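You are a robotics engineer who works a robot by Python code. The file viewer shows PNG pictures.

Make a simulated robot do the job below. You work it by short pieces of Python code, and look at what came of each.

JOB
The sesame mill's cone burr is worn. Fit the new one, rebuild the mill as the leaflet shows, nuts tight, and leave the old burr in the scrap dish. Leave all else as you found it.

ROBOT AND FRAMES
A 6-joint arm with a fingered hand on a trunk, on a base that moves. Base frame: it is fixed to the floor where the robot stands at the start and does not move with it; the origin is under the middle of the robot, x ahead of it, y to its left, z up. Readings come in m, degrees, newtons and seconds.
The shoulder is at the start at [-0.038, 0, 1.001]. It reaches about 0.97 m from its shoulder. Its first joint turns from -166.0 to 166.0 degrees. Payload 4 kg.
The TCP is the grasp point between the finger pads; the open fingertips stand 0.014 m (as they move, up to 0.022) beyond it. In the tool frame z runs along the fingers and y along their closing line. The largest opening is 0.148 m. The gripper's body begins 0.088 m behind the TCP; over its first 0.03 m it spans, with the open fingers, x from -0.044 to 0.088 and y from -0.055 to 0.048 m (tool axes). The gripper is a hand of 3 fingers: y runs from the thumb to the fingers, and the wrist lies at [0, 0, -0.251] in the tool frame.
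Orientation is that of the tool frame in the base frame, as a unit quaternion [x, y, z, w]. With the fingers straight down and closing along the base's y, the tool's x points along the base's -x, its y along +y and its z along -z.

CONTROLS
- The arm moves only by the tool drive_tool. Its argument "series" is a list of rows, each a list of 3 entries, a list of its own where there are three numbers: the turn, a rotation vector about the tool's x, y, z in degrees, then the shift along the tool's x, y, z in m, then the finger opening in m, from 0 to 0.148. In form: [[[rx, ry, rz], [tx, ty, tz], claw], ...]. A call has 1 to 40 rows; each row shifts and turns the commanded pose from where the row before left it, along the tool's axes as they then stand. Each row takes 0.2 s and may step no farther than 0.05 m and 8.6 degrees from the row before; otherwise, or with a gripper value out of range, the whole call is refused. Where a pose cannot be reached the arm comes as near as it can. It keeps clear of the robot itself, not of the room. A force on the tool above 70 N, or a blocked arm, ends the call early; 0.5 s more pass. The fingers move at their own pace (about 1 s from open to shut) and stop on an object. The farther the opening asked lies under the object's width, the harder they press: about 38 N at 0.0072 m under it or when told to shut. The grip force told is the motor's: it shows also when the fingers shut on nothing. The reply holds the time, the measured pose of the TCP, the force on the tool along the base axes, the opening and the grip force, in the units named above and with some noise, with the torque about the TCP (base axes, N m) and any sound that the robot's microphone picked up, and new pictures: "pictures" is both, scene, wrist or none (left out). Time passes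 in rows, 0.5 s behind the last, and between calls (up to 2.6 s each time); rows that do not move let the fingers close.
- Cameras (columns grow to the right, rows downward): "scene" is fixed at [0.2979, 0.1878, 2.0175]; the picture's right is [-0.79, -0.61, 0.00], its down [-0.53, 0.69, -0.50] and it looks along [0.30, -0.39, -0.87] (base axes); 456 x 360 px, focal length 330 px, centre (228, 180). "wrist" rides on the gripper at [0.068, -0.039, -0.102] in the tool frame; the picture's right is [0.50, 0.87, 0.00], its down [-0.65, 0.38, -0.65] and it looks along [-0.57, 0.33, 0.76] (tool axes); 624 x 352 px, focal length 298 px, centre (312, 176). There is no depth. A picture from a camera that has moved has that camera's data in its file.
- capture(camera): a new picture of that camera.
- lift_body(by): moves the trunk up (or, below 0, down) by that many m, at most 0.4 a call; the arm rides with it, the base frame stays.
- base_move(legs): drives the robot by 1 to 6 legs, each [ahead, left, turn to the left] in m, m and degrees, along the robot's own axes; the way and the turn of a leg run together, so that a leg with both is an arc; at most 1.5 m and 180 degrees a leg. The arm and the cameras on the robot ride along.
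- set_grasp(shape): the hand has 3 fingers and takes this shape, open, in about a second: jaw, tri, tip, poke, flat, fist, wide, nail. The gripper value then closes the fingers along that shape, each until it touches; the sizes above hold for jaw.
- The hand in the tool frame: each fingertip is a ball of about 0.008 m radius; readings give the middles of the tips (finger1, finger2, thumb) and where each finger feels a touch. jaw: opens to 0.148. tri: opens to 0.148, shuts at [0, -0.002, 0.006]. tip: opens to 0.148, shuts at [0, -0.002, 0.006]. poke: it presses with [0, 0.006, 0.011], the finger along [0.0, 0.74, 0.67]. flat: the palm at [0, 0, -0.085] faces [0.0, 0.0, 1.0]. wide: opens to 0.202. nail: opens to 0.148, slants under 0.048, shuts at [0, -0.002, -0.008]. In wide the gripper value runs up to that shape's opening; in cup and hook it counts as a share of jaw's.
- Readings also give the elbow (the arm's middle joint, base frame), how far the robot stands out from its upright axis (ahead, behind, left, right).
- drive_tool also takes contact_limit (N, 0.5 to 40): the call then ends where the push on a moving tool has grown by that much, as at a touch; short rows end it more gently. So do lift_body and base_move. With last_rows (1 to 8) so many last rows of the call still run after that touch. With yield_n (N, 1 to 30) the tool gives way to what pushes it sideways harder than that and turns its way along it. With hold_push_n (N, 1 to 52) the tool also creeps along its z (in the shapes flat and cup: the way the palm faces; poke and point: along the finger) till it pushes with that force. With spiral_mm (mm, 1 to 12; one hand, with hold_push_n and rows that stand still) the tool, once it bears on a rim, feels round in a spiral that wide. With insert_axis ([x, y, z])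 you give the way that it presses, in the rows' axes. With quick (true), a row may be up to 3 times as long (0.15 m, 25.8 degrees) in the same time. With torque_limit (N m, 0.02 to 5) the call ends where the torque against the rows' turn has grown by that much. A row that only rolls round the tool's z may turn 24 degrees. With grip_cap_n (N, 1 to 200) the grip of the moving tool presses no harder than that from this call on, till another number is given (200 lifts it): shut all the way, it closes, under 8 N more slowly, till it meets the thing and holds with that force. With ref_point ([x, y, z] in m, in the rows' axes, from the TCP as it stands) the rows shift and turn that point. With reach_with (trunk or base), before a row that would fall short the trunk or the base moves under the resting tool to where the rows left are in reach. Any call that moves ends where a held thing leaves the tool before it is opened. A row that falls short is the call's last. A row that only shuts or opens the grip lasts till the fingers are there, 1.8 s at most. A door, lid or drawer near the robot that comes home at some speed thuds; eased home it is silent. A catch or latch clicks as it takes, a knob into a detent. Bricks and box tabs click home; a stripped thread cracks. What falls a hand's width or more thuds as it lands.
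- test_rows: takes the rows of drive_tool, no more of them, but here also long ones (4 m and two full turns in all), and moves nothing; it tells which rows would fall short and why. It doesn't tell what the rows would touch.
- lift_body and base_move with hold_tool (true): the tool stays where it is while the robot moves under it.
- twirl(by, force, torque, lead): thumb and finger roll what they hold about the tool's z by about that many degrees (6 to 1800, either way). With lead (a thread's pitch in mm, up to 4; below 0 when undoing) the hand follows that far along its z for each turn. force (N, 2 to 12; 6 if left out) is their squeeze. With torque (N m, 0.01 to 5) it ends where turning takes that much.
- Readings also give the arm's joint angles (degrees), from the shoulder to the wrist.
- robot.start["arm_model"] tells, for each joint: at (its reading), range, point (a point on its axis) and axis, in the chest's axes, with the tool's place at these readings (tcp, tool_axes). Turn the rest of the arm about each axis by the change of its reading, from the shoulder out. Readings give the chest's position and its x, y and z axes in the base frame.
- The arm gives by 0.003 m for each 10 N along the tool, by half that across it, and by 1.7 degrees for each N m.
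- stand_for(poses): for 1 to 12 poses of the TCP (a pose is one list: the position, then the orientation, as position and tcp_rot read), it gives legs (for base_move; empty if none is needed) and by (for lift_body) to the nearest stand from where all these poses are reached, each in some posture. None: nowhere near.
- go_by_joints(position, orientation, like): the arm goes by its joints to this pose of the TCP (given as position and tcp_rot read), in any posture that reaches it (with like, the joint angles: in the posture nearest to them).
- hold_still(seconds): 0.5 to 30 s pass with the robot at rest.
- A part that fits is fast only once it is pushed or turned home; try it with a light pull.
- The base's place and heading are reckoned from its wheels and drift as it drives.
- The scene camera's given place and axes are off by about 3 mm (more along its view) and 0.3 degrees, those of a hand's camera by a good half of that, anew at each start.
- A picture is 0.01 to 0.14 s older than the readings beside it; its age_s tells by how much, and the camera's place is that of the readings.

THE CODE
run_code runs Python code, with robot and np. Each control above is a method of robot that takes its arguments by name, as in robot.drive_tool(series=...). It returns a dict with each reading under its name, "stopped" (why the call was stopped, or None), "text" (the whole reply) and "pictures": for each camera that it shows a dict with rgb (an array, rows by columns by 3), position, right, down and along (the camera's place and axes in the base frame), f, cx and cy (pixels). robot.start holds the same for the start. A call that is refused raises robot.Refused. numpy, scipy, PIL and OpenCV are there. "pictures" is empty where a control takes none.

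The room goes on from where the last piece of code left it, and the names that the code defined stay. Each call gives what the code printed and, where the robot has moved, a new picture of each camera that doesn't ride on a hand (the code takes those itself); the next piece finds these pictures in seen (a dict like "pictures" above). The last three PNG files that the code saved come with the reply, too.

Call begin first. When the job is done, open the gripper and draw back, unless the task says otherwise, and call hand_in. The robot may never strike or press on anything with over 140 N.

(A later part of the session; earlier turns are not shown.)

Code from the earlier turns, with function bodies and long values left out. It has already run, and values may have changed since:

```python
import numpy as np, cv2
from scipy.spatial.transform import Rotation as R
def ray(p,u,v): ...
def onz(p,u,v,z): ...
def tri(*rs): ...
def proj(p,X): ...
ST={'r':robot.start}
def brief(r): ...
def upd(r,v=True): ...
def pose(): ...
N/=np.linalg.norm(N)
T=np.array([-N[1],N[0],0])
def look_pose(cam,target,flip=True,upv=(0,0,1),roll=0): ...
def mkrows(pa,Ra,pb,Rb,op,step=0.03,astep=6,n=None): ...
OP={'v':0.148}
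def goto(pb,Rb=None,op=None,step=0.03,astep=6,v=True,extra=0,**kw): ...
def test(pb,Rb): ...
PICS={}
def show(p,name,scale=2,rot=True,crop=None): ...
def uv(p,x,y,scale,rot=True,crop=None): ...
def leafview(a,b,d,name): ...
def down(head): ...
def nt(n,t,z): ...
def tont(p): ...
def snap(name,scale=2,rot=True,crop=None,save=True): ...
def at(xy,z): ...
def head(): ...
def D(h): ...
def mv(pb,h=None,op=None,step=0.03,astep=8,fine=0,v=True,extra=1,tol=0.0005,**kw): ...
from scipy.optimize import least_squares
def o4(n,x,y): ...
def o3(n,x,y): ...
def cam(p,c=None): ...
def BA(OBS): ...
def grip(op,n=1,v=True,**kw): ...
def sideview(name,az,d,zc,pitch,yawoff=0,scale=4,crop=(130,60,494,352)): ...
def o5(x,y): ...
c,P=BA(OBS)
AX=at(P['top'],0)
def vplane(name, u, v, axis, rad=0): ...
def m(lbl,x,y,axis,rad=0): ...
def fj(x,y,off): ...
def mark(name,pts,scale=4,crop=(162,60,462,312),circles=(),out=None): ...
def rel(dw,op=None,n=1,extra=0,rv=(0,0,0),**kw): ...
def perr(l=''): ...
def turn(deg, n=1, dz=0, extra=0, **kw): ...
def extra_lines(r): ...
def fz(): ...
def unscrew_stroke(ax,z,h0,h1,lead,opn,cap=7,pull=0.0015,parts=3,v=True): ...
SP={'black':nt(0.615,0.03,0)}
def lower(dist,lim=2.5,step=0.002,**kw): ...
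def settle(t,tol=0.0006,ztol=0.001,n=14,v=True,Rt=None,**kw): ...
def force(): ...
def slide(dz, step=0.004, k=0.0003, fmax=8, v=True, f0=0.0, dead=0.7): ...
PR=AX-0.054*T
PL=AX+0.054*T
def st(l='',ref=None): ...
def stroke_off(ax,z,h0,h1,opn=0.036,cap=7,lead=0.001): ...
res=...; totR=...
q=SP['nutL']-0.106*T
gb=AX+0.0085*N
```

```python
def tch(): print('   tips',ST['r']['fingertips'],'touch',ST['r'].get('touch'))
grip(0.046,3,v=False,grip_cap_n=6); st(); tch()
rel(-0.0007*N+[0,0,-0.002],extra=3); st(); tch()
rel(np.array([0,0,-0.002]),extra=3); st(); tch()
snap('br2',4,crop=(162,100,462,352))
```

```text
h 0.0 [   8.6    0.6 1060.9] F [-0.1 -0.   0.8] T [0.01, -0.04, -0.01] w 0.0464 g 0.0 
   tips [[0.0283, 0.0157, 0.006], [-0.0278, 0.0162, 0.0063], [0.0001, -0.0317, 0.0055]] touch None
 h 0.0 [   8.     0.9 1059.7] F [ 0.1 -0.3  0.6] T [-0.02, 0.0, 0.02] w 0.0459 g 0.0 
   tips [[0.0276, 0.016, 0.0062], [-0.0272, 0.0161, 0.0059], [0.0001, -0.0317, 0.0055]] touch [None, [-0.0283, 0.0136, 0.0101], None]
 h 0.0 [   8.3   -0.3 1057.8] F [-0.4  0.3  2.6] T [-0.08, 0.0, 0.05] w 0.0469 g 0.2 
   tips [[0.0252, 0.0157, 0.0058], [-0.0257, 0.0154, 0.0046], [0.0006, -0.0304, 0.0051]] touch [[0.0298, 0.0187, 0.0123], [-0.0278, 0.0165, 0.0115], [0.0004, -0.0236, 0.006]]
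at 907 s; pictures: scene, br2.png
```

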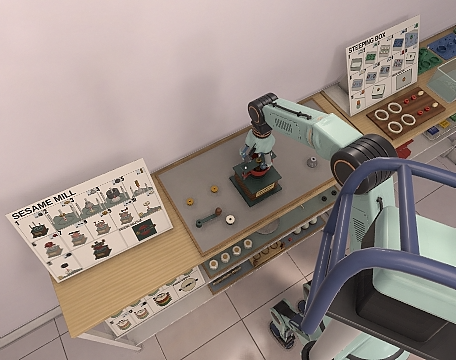

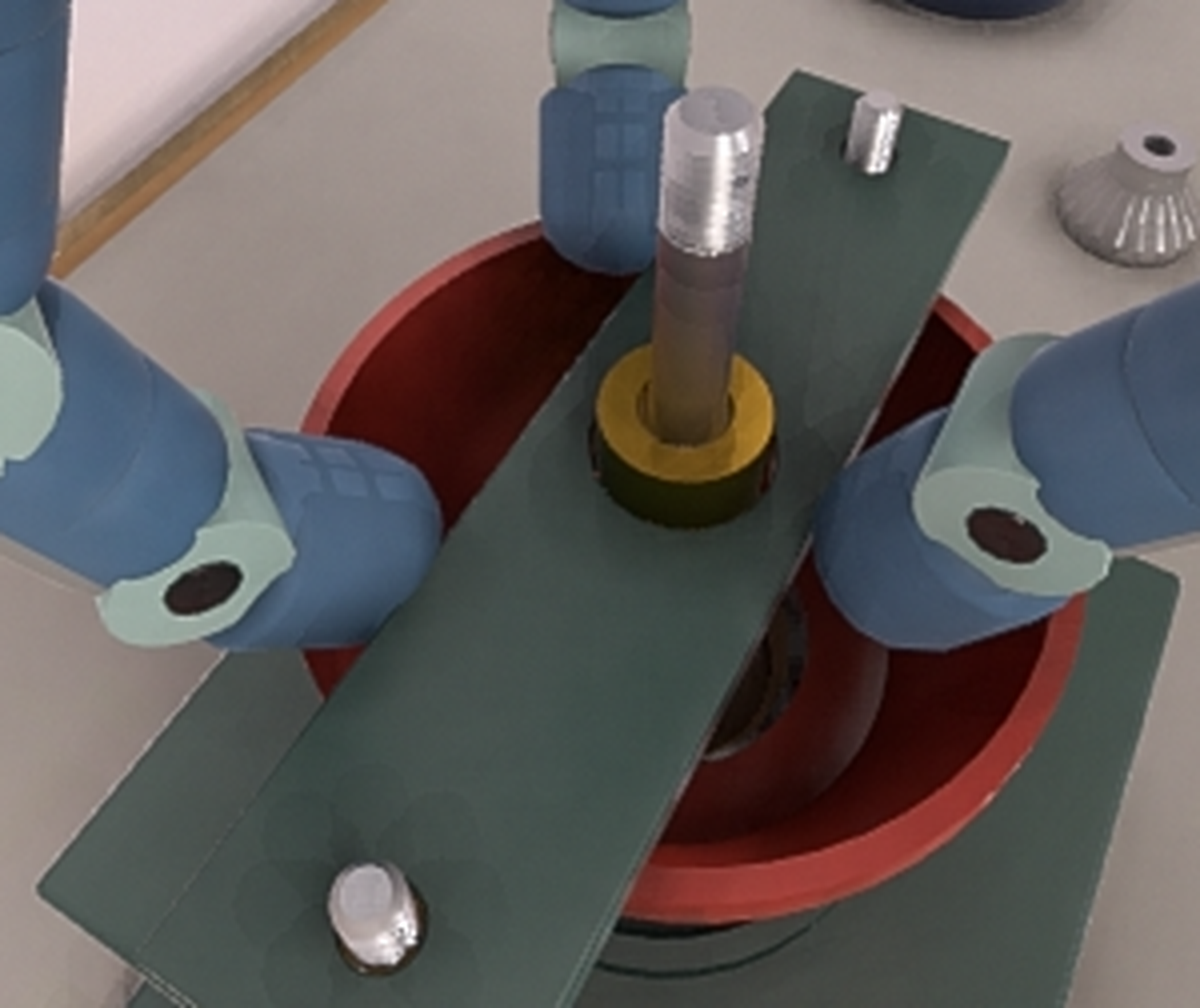

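```python
rel(-0.0006*N+[0,0,-0.0005],extra=1)
grip(0.0,5,v=False,grip_cap_n=8); st(); tch()
upd(robot.hold_still(seconds=1),False); st(); tch()
snap('br3',4,crop=(162,100,462,352))
```

```text
h 0.2 [   8.9   -1.9 1057.1] F [ 0.9 -1.   1.2] T [-0.06, -0.05, 0.07] w 0.0386 g 0.1 
   tips [[0.0261, 0.0149, 0.0061], [-0.0154, 0.0121, 0.0083], [0.0002, -0.0331, 0.0063]] touch [[0.0291, 0.0224, 0.0105], [-0.0158, 0.0067, 0.008], [0.0004, -0.0262, 0.0058]]
 h 0.0 [   9.5   -1.6 1056.8] F [ 2.8 -3.2  0.5] T [-0.02, 0.0, -0.01] w 0.0334 g 8.0 
   tips [[0.0175, 0.0123, 0.0045], [-0.0063, 0.0113, 0.0073], [0.0004, -0.0313, 0.0061]] touch [[0.0182, 0.006, 0.004], [-0.0066, 0.0055, 0.0073], [-0.0001, -0.0261, 0.0061]]
at 910 s; pictures: scene, br3.png
```

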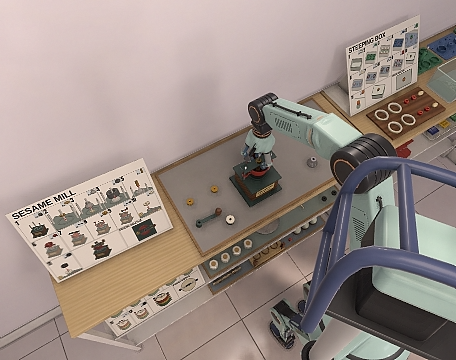

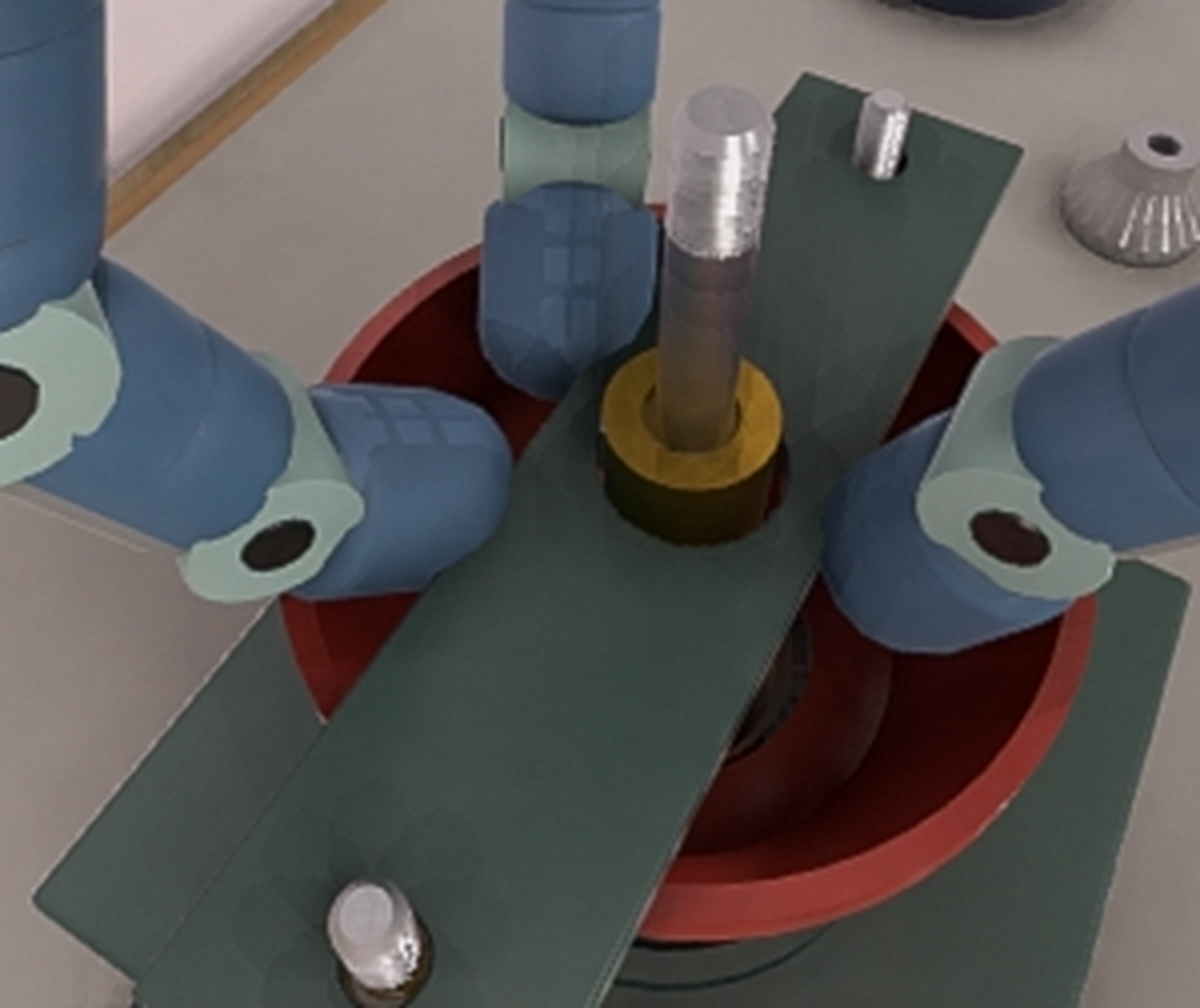

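```python
upd(robot.hold_still(seconds=2),False); st(); tch()
slide(0.006,step=0.002); tch()
snap('br4',4,crop=(162,100,462,352))
```

```text
h -0.1 [   9.7   -1.8 1057. ] F [ 3.4 -3.6  0. ] T [-0.01, -0.01, -0.05] w 0.0325 g 7.9 
   tips [[0.018, 0.0115, 0.0038], [-0.0063, 0.0113, 0.0073], [0.0004, -0.0313, 0.0061]] touch [[0.0181, 0.0043, 0.0035], [-0.0066, 0.0058, 0.0067], [0.0005, -0.026, 0.0061]]
  slide h -0.1 [  10.2   -0.4 1056.7] F [ 2.  -4.  -2.4] T [-0.02, -0.04, -0.04] w 0.0325 g 7.9 
  slide h -0.1 [  11.7   -0.6 1060. ] F [ 0.8 -1.8 -1.8] T [0.0, -0.01, -0.04] w 0.0327 g 7.7 
  slide h -0.1 [  10.8   -2.5 1061. ] F [ 2.8 -1.5 -2.2] T [-0.02, -0.01, -0.08] w 0.0327 g 8.0 
   tips [[0.018, 0.0102, 0.0037], [-0.0058, 0.0095, 0.0075], [0.0003, -0.0325, 0.0061]] touch [[0.0183, 0.0033, 0.0049], [-0.0057, 0.0035, 0.0073], [0.0001, -0.0283, 0.0064]]
at 915 s; pictures: scene, br4.png
```

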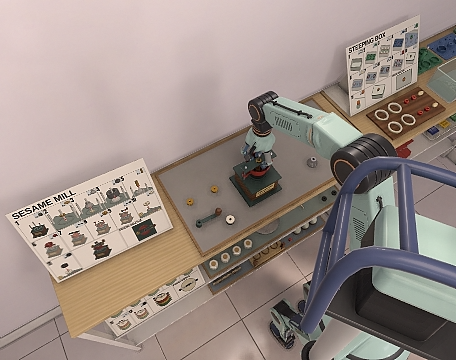

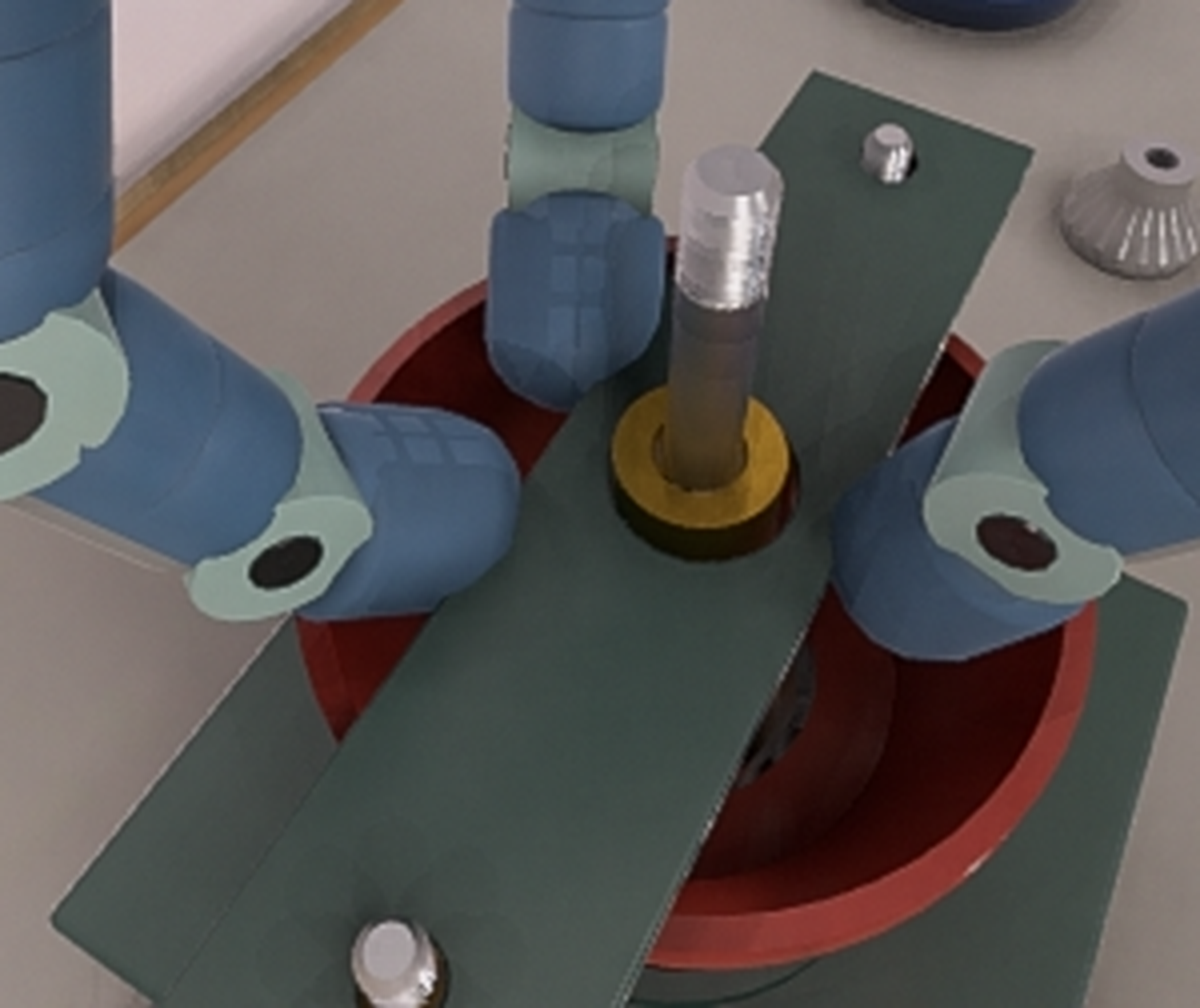

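```python
slide(0.018,step=0.002,k=0.0004); tch()
snap('br5',3)
```

```text
slide h -0.1 [  10.7   -2.7 1063.1] F [ 0.6 -0.9 -1.9] T [0.02, -0.02, -0.08] w 0.0329 g 8.3 
  slide h -0.1 [  12.    -2.6 1066.8] F [ 0.3 -0.5 -1.6] T [0.02, -0.03, -0.05] w 0.0334 g 8.3 
  slide h -0.1 [  12.    -2.1 1070. ] F [ 0.2 -0.2 -1.4] T [-0.02, -0.02, -0.03] w 0.0334 g 8.1 
  slide h -0.1 [  10.7   -2.8 1069.9] F [ 0.8  0.2 -2. ] T [0.01, 0.0, -0.07] w 0.0334 g 7.6 
  slide h -0.1 [  11.1   -1.5 1072.4] F [ 0.7  0.  -1.6] T [0.0, -0.02, -0.03] w 0.0332 g 8.0 
  slide h -0.1 [  12.1   -2.4 1072.3] F [ 0.5 -0.2 -1.6] T [-0.01, -0.02, -0.05] w 0.032 g 7.6 
  slide h 0.0 [  13.    -1.8 1075.6] F [ 0.4 -1.4 -1. ] T [-0.05, -0.04, -0.02] w 0.0322 g 8.3 
  slide h -0.1 [  12.1   -1.9 1076.5] F [ 0.9  0.7 -3.9] T [-0.05, -0.04, -0.05] w 0.0317 g 8.1 
  slide h -0.1 [  12.4   -2.6 1078.5] F [ 1.6  1.4 -6.2] T [-0.01, -0.08, -0.07] w 0.0317 g 8.0 
   tips [[0.0163, 0.0091, 0.0034], [-0.0034, 0.0098, 0.0057], [0.0001, -0.033, 0.0071]] touch [[0.0173, 0.0032, 0.0118], [-0.0032, 0.0034, 0.0063], [0.0009, -0.0284, 0.0075]]
at 924 s; pictures: scene, br5.png
```

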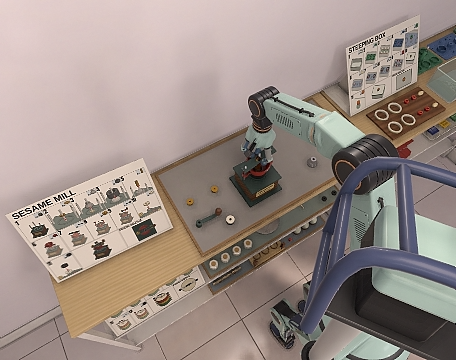

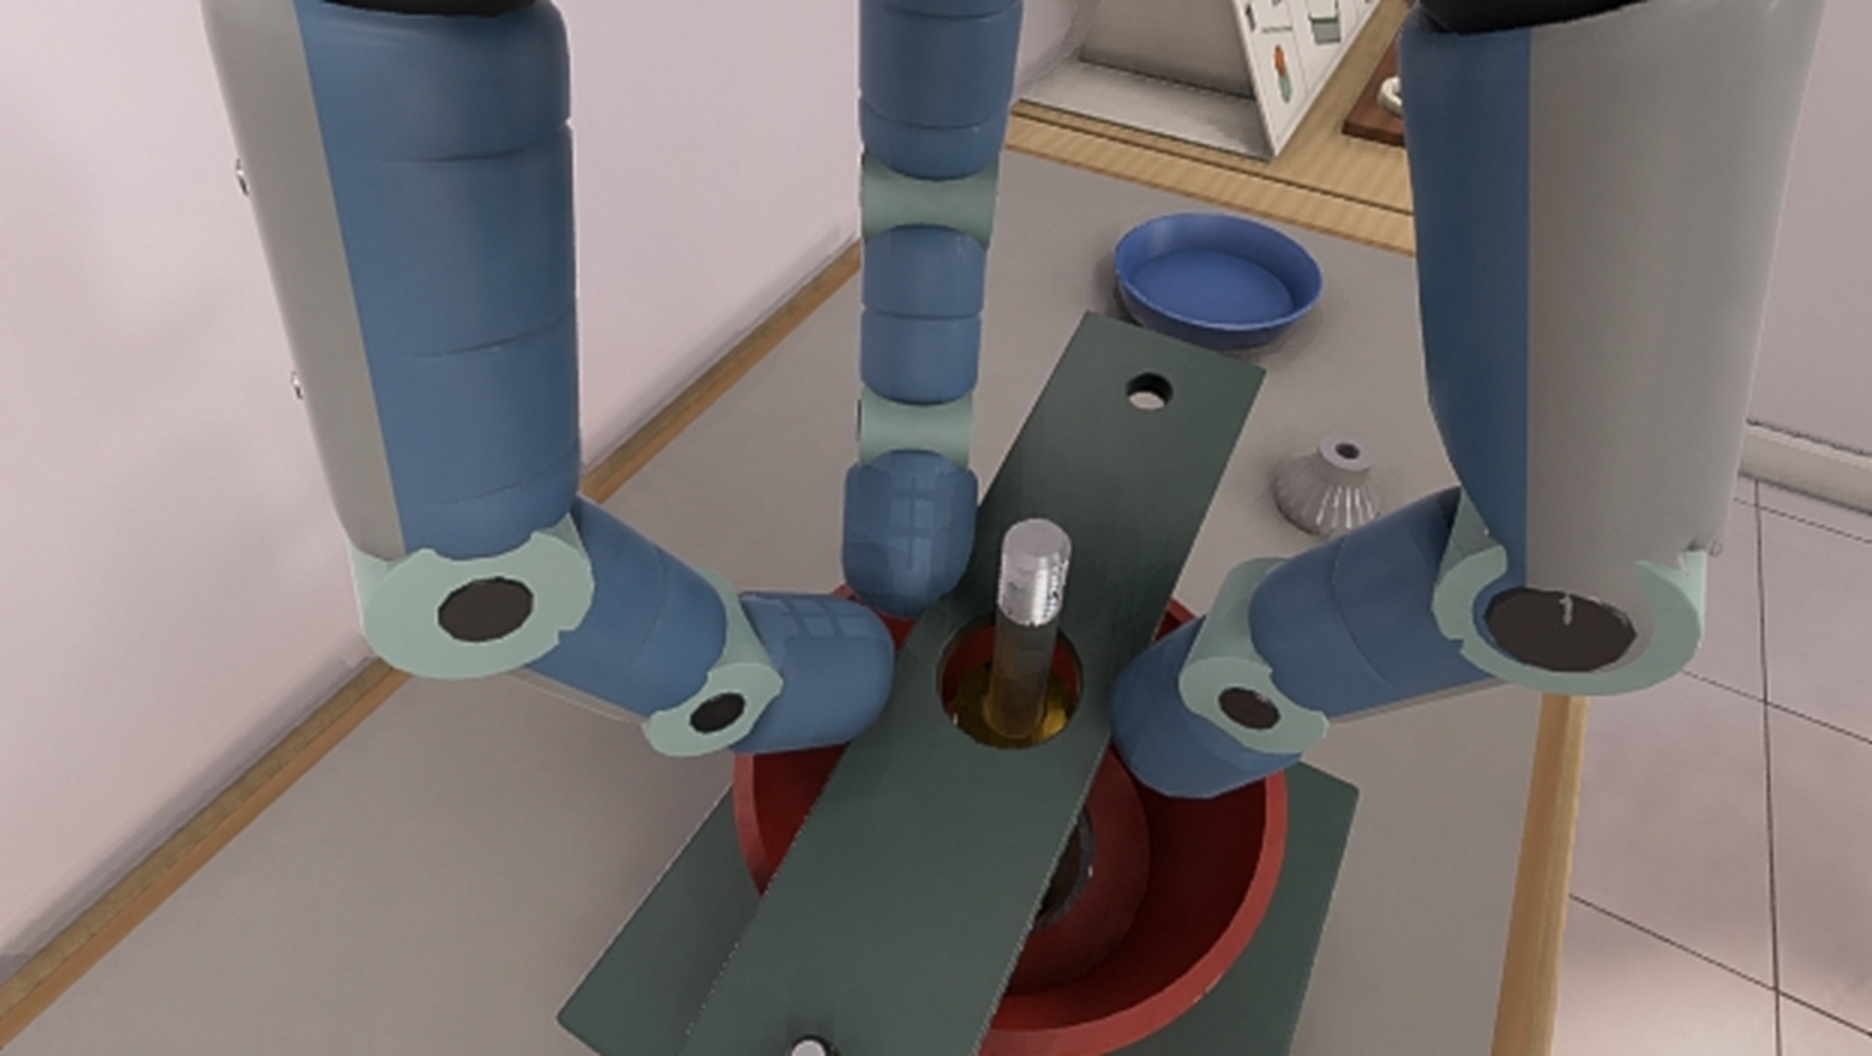

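```python
def fit_pose(name,model,obs,x0,scale,crop=None,w=None):
    # model: points in (n,t,z) part axes; x0: (n,t,z rel AX, rotvec deg in n,t,z)
    q=cam(name);B=np.stack([N,T,[0,0,1]],1)
    U=np.array([uv(PICS[name],x,y,scale,True,crop) for x,y in obs])
    def f(x):
        Rr=R.from_rotvec(np.radians(x[3:]))
        res=np.concatenate([proj(q,AX+B@(x[:3]+Rr.apply(m)))-u for m,u in zip(model,U)])/0.5
        if w is not None: res=np.r_[res,(x-x0)/w]
        return res
    s=least_squares(f,np.array(x0,float),x_scale=[.001]*3+[1]*3)
    sd=np.sqrt(np.diag(np.linalg.pinv(s.jac.T@s.jac)))
    print('pose mm',(s.x[:3]*1000).round(1),'rot',s.x[3:].round(1),'sd',(sd*[1000,1000,1000,1,1,1]).round(1),'rms px',round(np.sqrt(np.mean((s.fun[:2*len(U)]*0.5)**2)),2))
    return s.x
hw=0.0156;hl=0.0657
x=fit_pose('br5',[(0,-0.054,0),(0,0,0),(0,0.054,0),(hw,-hl,0),(-hw,-hl,0)],[(1149,390),(1010,679),(812,1062),(1086,312),(1266,371)],[0,0,1.075,0,0,0],3,w=np.array([1,1,1,100,5,100]))
Rr=R.from_rotvec(np.radians(x[3:]))
for m_ in [(0,0.054,0),(0,-0.054,0)]: print(((x[:3]+Rr.apply(m_))*1000).round(1))
```

```text
pose mm [   1.     2.1 1069.7] rot [-15.   -1.9   1.2] sd [0.1 0.2 0.4 0.5 1.  0.2] rms px 0.64
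[   0.1   54.2 1055.7]
[   1.8  -50.1 1083.6]
at 924 s; pictures: none, as the robot has not moved
```

```python
rel(-0.001*N+[0,0,-0.002],extra=3); st(); tch()
for i in range(3):
    rel(np.array([0,0,-0.002]),extra=3); st(); tch()
snap('br6',3)
```

```text
h -0.1 [  12.3   -1.9 1077. ] F [ 2.   1.2 -4.2] T [0.0, -0.03, -0.1] w 0.0317 g 8.1 
   tips [[0.0163, 0.0091, 0.0034], [-0.0028, 0.0089, 0.0054], [0.0001, -0.033, 0.0071]] touch [[0.0169, 0.0038, 0.0098], [-0.0027, 0.0043, 0.006], [0.0001, -0.0281, 0.0062]]
 h -0.1 [  11.6   -3.  1075.4] F [ 1.5  0.4 -1.8] T [0.0, -0.06, -0.08] w 0.0316 g 8.2 
   tips [[0.0163, 0.0091, 0.0034], [-0.0035, 0.0089, 0.0058], [0.0001, -0.033, 0.0071]] touch [[0.017, 0.004, 0.011], [-0.0039, 0.004, 0.0066], [0.0001, -0.0273, 0.006]]
 h -0.1 [  11.6   -3.1 1074.1] F [ 1.  -0.7 -1.1] T [0.0, -0.06, -0.03] w 0.0317 g 8.2 
   tips [[0.0163, 0.0091, 0.0034], [-0.0035, 0.0089, 0.0058], [0.0007, -0.0343, 0.0068]] touch [[0.0166, 0.0039, 0.0109], [-0.0041, 0.0046, 0.0061], [0.0005, -0.0279, 0.0049]]
 h -0.1 [  12.2   -3.3 1072.4] F [ 0.4 -0.8 -1.3] T [0.0, -0.04, -0.04] w 0.0325 g 7.6 
   tips [[0.0178, 0.0089, 0.0034], [-0.0035, 0.0089, 0.0058], [0.0007, -0.0343, 0.0068]] touch [[0.0181, 0.0033, 0.0109], [-0.0039, 0.003, 0.0064], [0.0006, -0.0283, 0.0059]]
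at 927 s; pictures: scene, br6.png
```

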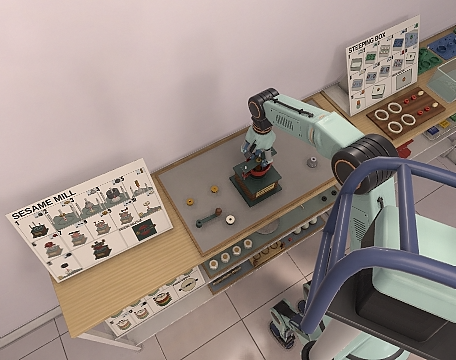

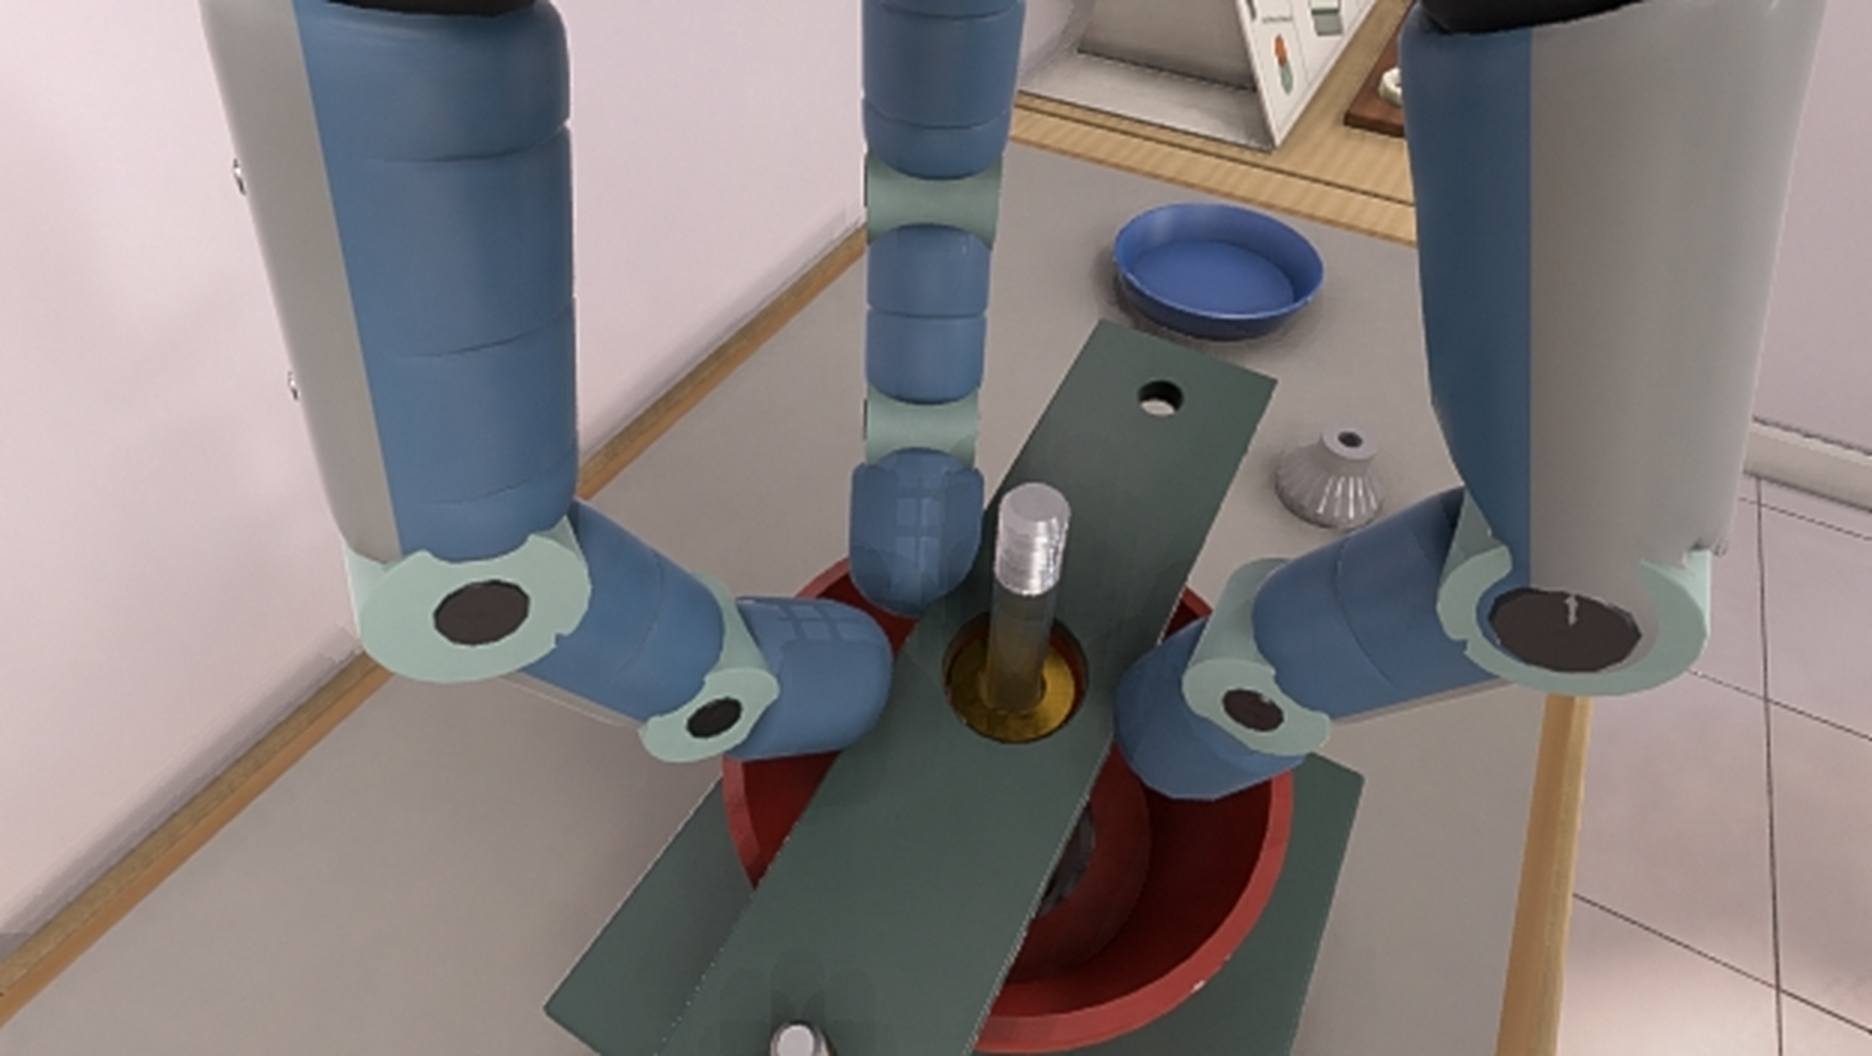

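```python
BM=[(0,-0.054,0),(0,0,0),(hw,-hl,0),(-hw,-hl,0)]
x=fit_pose('br6',BM,[(1160,397),(1017,677),(1100,320),(1277,380)],[0,0,1.065,-12,0,0],3,w=np.array([1,1,.003,100,5,100]))
for i in range(4):
    rel(np.array([0,0,-0.0015]),extra=3); st()
    if fz()>2: break
tch()
snap('br7',3)
```

```text
pose mm [  -3.1    3.3 1066.2] rot [-11.   -2.    0.9] sd [0.5 1.2 2.  1.3 0.9 0.3] rms px 0.16
 h -0.1 [  11.5   -2.5 1069.8] F [ 0.8 -0.2 -1.7] T [-0.01, 0.02, -0.02] w 0.0326 g 7.9 
 h 0.0 [  12.    -2.4 1069.8] F [-0.  -0.1 -0.7] T [0.02, -0.05, -0.04] w 0.032 g 7.9 
 h 0.0 [  12.7   -3.3 1068.9] F [ 0.2 -0.2 -0.6] T [0.11, -0.04, -0.02] w 0.032 g 8.4 
 h 0.0 [  12.    -2.6 1065.9] F [ 0.1 -0.4 -1.1] T [0.03, -0.02, -0.02] w 0.032 g 7.9 
   tips [[0.0178, 0.0089, 0.0034], [-0.0035, 0.0089, 0.0058], [0.0007, -0.0343, 0.0068]] touch [[0.0183, 0.0031, 0.0091], [-0.0037, 0.0031, 0.006], [-0.0002, -0.0297, 0.006]]
at 931 s; pictures: scene, br7.png
```

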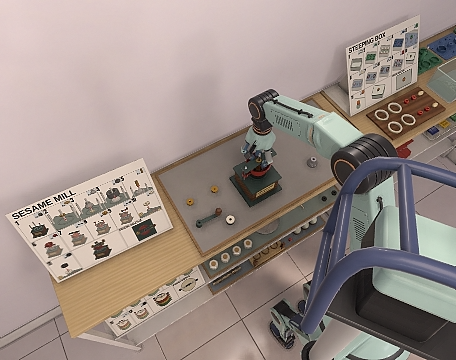

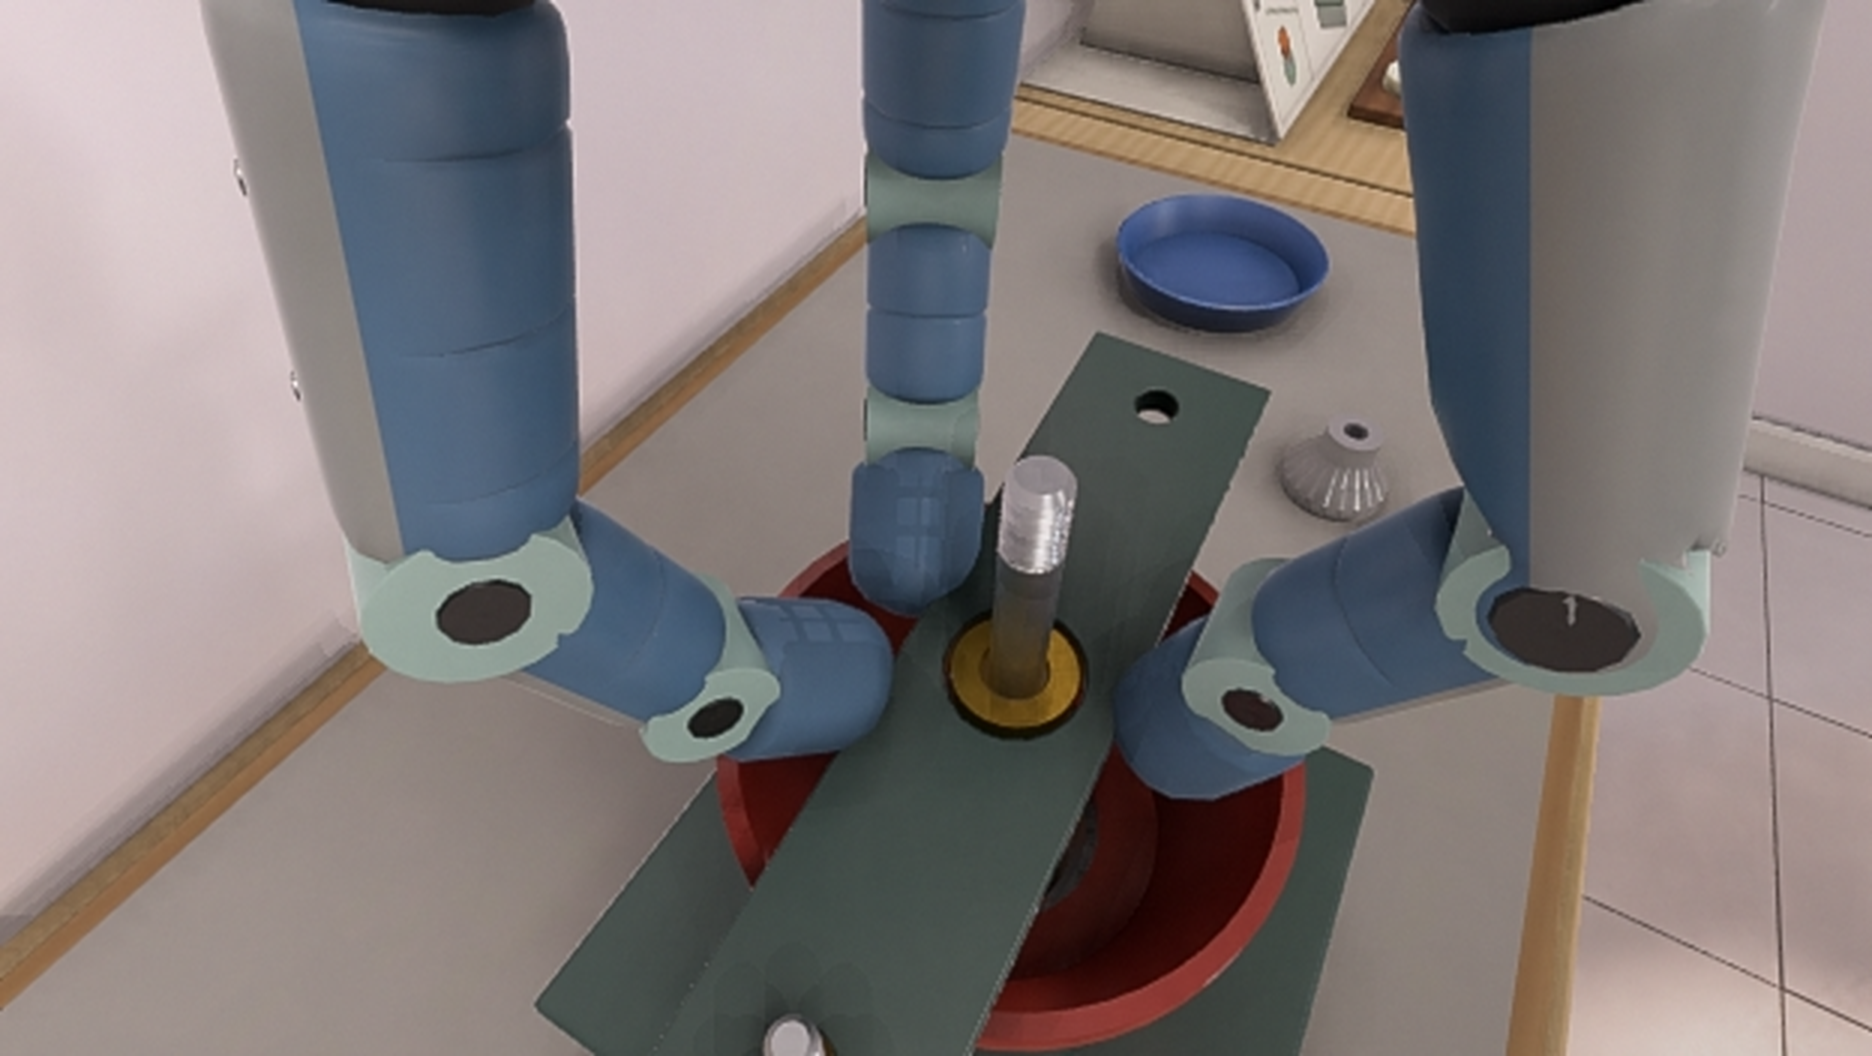

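```python
for i in range(7):
    rel(np.array([0,0,-0.0015]),extra=3); st()
    if fz()>2 or ST['r']['position'][2]<1.0575: break
tch()
snap('br8',4,crop=(162,100,462,352))
```

```text
h 0.0 [  12.7   -2.1 1065.3] F [-0.1 -0.2 -0.6] T [0.03, -0.06, 0.01] w 0.0319 g 7.6 
 h 0.0 [  11.3   -3.1 1063.7] F [ 0.2 -0.1 -0.4] T [0.06, -0.02, -0.05] w 0.0319 g 7.7 
 h 0.0 [  12.1   -3.2 1062.5] F [ 0.  -0.5 -0. ] T [0.04, -0.02, 0.01] w 0.0319 g 7.7 
 h -0.1 [  11.8   -4.3 1060.2] F [-0.6 -0.4 -1.3] T [0.01, -0.07, -0.06] w 0.0335 g 7.9 
 h -0.1 [  11.4   -4.1 1060. ] F [ 0.4 -2.1 -0.6] T [0.01, -0.05, -0.04] w 0.0335 g 8.3 
 h -0.1 [  11.4   -3.3 1056.9] F [-0.8 -1.3  0. ] T [0.04, -0.03, -0.06] w 0.0335 g 7.7 
   tips [[0.0146, 0.0107, 0.0022], [-0.003, 0.009, 0.0047], [-0.0002, -0.0347, 0.0062]] touch [[0.015, 0.0031, 0.0042], [-0.0037, 0.0038, 0.0047], [0.0012, -0.0285, 0.0056]]
at 936 s; pictures: scene, br8.png
```

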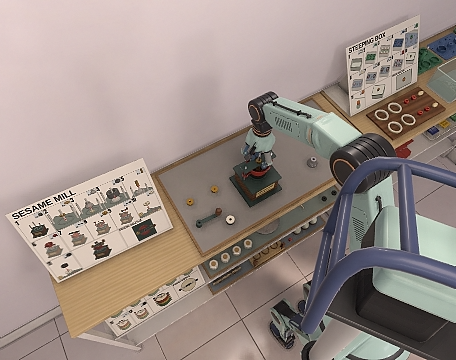

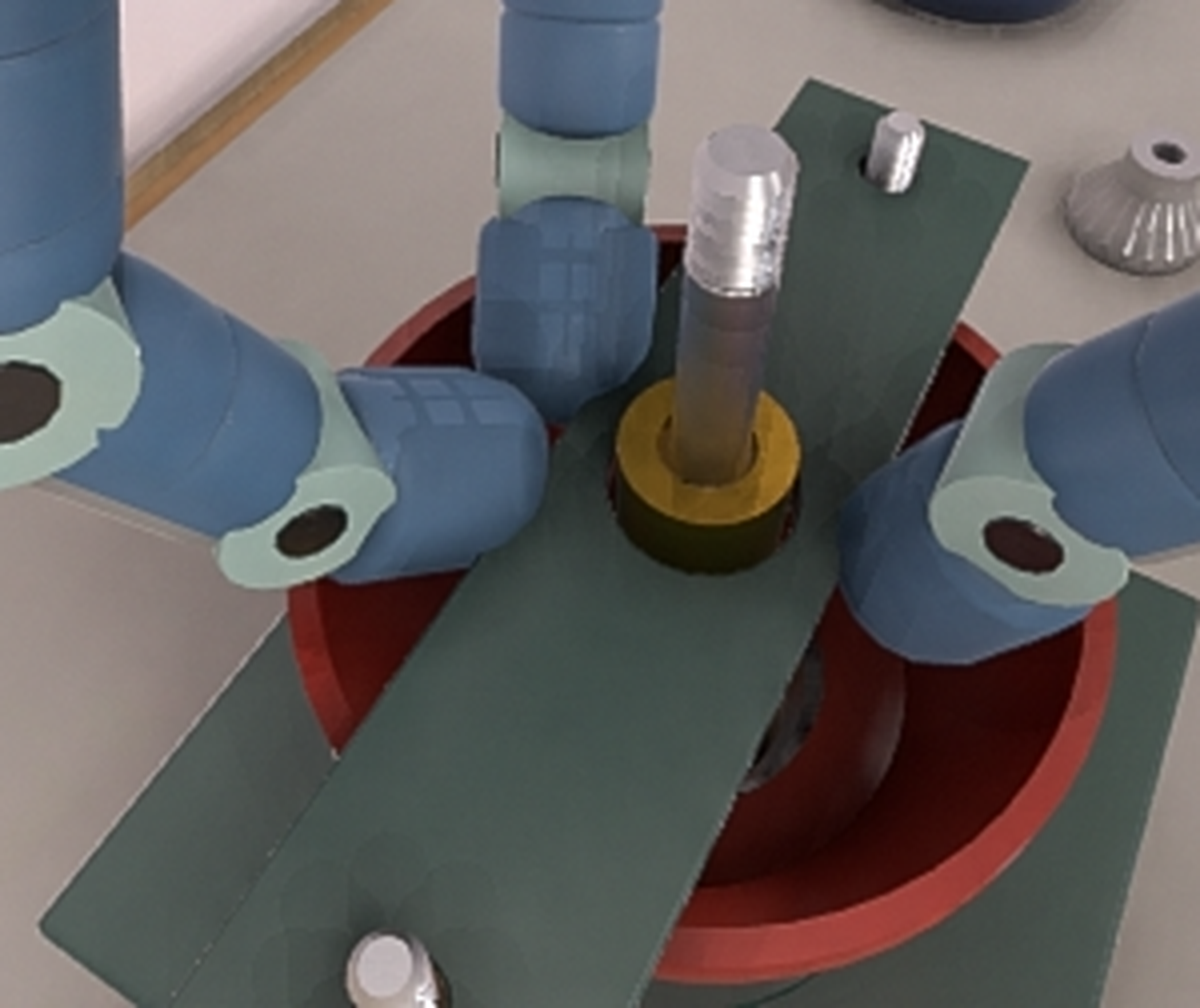

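```python
rel(-0.004*N+0.003*T+[0,0,0.002],op=0.046,extra=4); st(); tch()
gb=AX+0.0075*N
settle(at(gb,1.0575),tol=0.0008,ztol=0.0008); st(); tch()
for op in [0.0425,0.039,0.0355]:
    grip(op,4,v=False,grip_cap_n=12); st(); tch()
snap('br9',4,crop=(162,100,462,352))
```

```text
h 0.0 [   7.7    0.7 1058.5] F [ 0.3 -0.3  0.6] T [-0.03, -0.02, 0.02] w 0.0463 g 0.1 
   tips [[0.0276, 0.0163, 0.0058], [-0.0269, 0.0151, 0.006], [-0.0004, -0.032, 0.0058]] touch [None, [-0.0288, 0.017, 0.0113], [-0.0006, -0.025, 0.007]]
settled 11 [0.5 0.7 1.1] [-0.09 -0.07  0.22] F [-0.1, 0.8, 0.2]
 h -0.2 [   7.7    0.8 1058.6] F [-0.1  0.8  0.2] T [0.0, 0.01, 0.03] w 0.0446 g 1.1 
   tips [[0.0235, 0.0151, 0.0052], [-0.0246, 0.0153, 0.0058], [0.0008, -0.0319, 0.0058]] touch [[0.0241, 0.0073, 0.0048], [-0.024, 0.0081, 0.0066], [0.0002, -0.0241, 0.0061]]
 h -0.2 [   7.8    0.7 1058.9] F [ 0.3 -0.2  1.7] T [0.02, 0.0, -0.02] w 0.0441 g 6.6 
   tips [[0.0224, 0.0139, 0.0059], [-0.0211, 0.0144, 0.0051], [-0.0007, -0.0307, 0.0062]] touch [[0.0218, 0.0072, 0.0057], [-0.0213, 0.0076, 0.0064], [0.0012, -0.0248, 0.0046]]
 h -0.2 [   7.7    0.2 1060.1] F [ 0.5 -0.2  3.6] T [-0.01, -0.09, 0.02] w 0.039 g 2.6 
   tips [[0.0174, 0.0117, 0.0042], [-0.0166, 0.0113, 0.0039], [-0.0007, -0.0307, 0.0062]] touch [[0.0166, 0.0064, 0.0085], [-0.0169, 0.0071, 0.0078], [-0.0002, -0.0252, 0.0066]]
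 h -0.2 [   7.6    0.2 1059.8] F [ 0.3 -0.2  4.4] T [-0.04, -0.05, 0.01] w 0.0379 g 12.0 
   tips [[0.0128, 0.0119, 0.0022], [-0.0122, 0.0116, 0.0027], [-0.0002, -0.0299, 0.005]] touch [[0.0118, 0.0063, 0.0104], [-0.013, 0.0071, 0.0097], [-0.0005, -0.025, 0.0067]]
at 951 s; pictures: scene, br9.png
```

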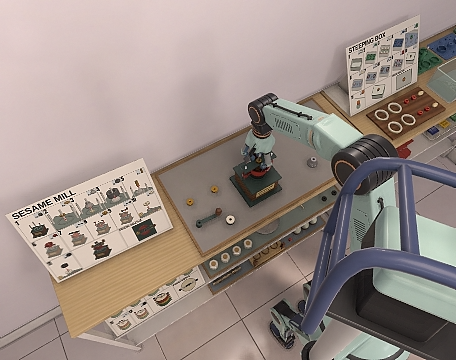

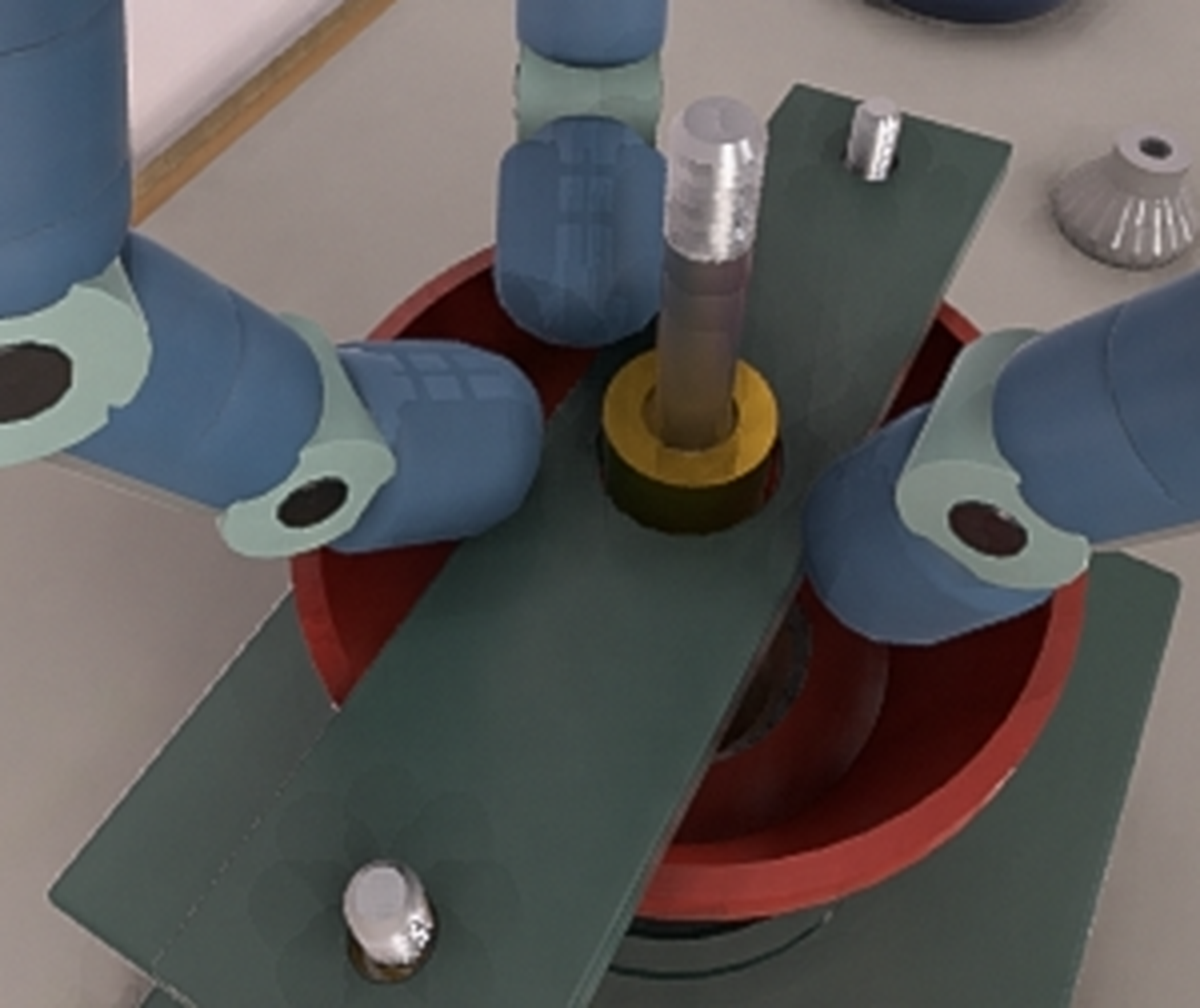

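```python
grip(0.0465,3,v=False); st(); tch()
mv(at(gb,1.056),0,op=0.0465,v=False,extra=2); st(); tch()
grip(0.0435,3,v=False,grip_cap_n=2); st(); tch()
for i in range(4):
    e=1.0558-ST['r']['position'][2]
    if abs(e)<0.0007: break
    rel(np.array([0,0,e*0.7]),extra=2); st(); tch()
```

```text
h -0.2 [   7.5    0.2 1059.9] F [-0.2  0.   0.3] T [-0.02, -0.01, 0.02] w 0.0461 g 0.0 
   tips [[0.0249, 0.0156, 0.0062], [-0.0256, 0.0142, 0.0059], [0.0004, -0.0321, 0.0062]] touch [None, None, [0.0003, -0.0244, 0.0066]]
 h -0.2 [   8.    -0.3 1055.9] F [-1.6  0.8  5.6] T [-0.13, -0.02, 0.02] w 0.046 g 0.0 
   tips [[0.0254, 0.0152, 0.0045], [-0.024, 0.0143, 0.0052], [0.0008, -0.0314, 0.0062]] touch [[0.0267, 0.0176, 0.0092], [-0.0266, 0.0195, 0.0093], [0.0004, -0.0246, 0.0061]]
 h -0.2 [   7.4    0.2 1054.2] F [-0.6  0.2  4. ] T [0.01, -0.02, 0.03] w 0.0457 g 2.2 
   tips [[0.0241, 0.0141, 0.0053], [-0.0245, 0.0155, 0.0041], [0.0008, -0.0314, 0.0062]] touch [[0.026, 0.0124, 0.0054], [-0.0265, 0.0145, 0.0067], [0.0001, -0.0235, 0.006]]
 h -0.2 [   7.4    0.2 1054.6] F [-0.2  0.1  0.9] T [0.0, -0.01, 0.03] w 0.0453 g 2.3 
   tips [[0.0235, 0.0155, 0.0056], [-0.0233, 0.0148, 0.0046], [0.0008, -0.0314, 0.0062]] touch [[0.0251, 0.011, 0.0063], [-0.025, 0.0138, 0.0068], [0.0, -0.0248, 0.006]]
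 h -0.2 [   9.2   -0.3 1056.3] F [-0.4  1.  -0.6] T [-0.02, 0.02, 0.03] w 0.0449 g 2.2 
   tips [[0.0235, 0.0155, 0.0056], [-0.0233, 0.0148, 0.0046], [0.0008, -0.0314, 0.0062]] touch [[0.0242, 0.0077, 0.0054], [-0.0251, 0.0143, 0.0072], [0.0002, -0.0238, 0.0053]]
at 956 s; pictures: scene
```

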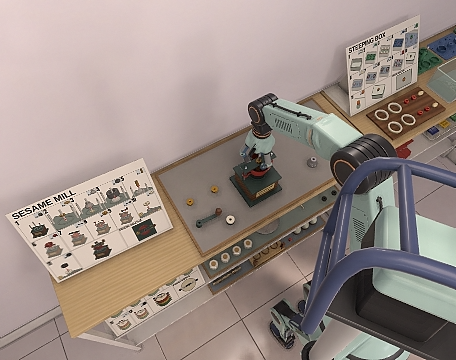

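```python
grip(0.0405,5,v=False,grip_cap_n=7); st(); tch()
upd(robot.hold_still(seconds=2),False); st(); tch()
snap('br10',4,crop=(162,100,462,352))
```

```text
h -0.2 [   9.5   -0.2 1056.4] F [-0.2  0.1 -0.6] T [0.03, 0.03, -0.01] w 0.0431 g 6.4 
   tips [[0.0205, 0.0132, 0.0055], [-0.0209, 0.0143, 0.0038], [0.0008, -0.0314, 0.0062]] touch [[0.0207, 0.0062, 0.0053], [-0.0213, 0.007, 0.0047], [-0.0001, -0.0245, 0.0053]]
 h -0.2 [   9.4   -0.3 1056.3] F [ 0.4 -0.1 -0.4] T [0.03, -0.02, 0.01] w 0.0425 g 6.9 
   tips [[0.0205, 0.0132, 0.0055], [-0.0211, 0.0132, 0.0042], [-0.0001, -0.0298, 0.0052]] touch [[0.0209, 0.007, 0.0038], [-0.0211, 0.0079, 0.004], [0.0007, -0.0253, 0.0062]]
at 960 s; pictures: scene, br10.png
```

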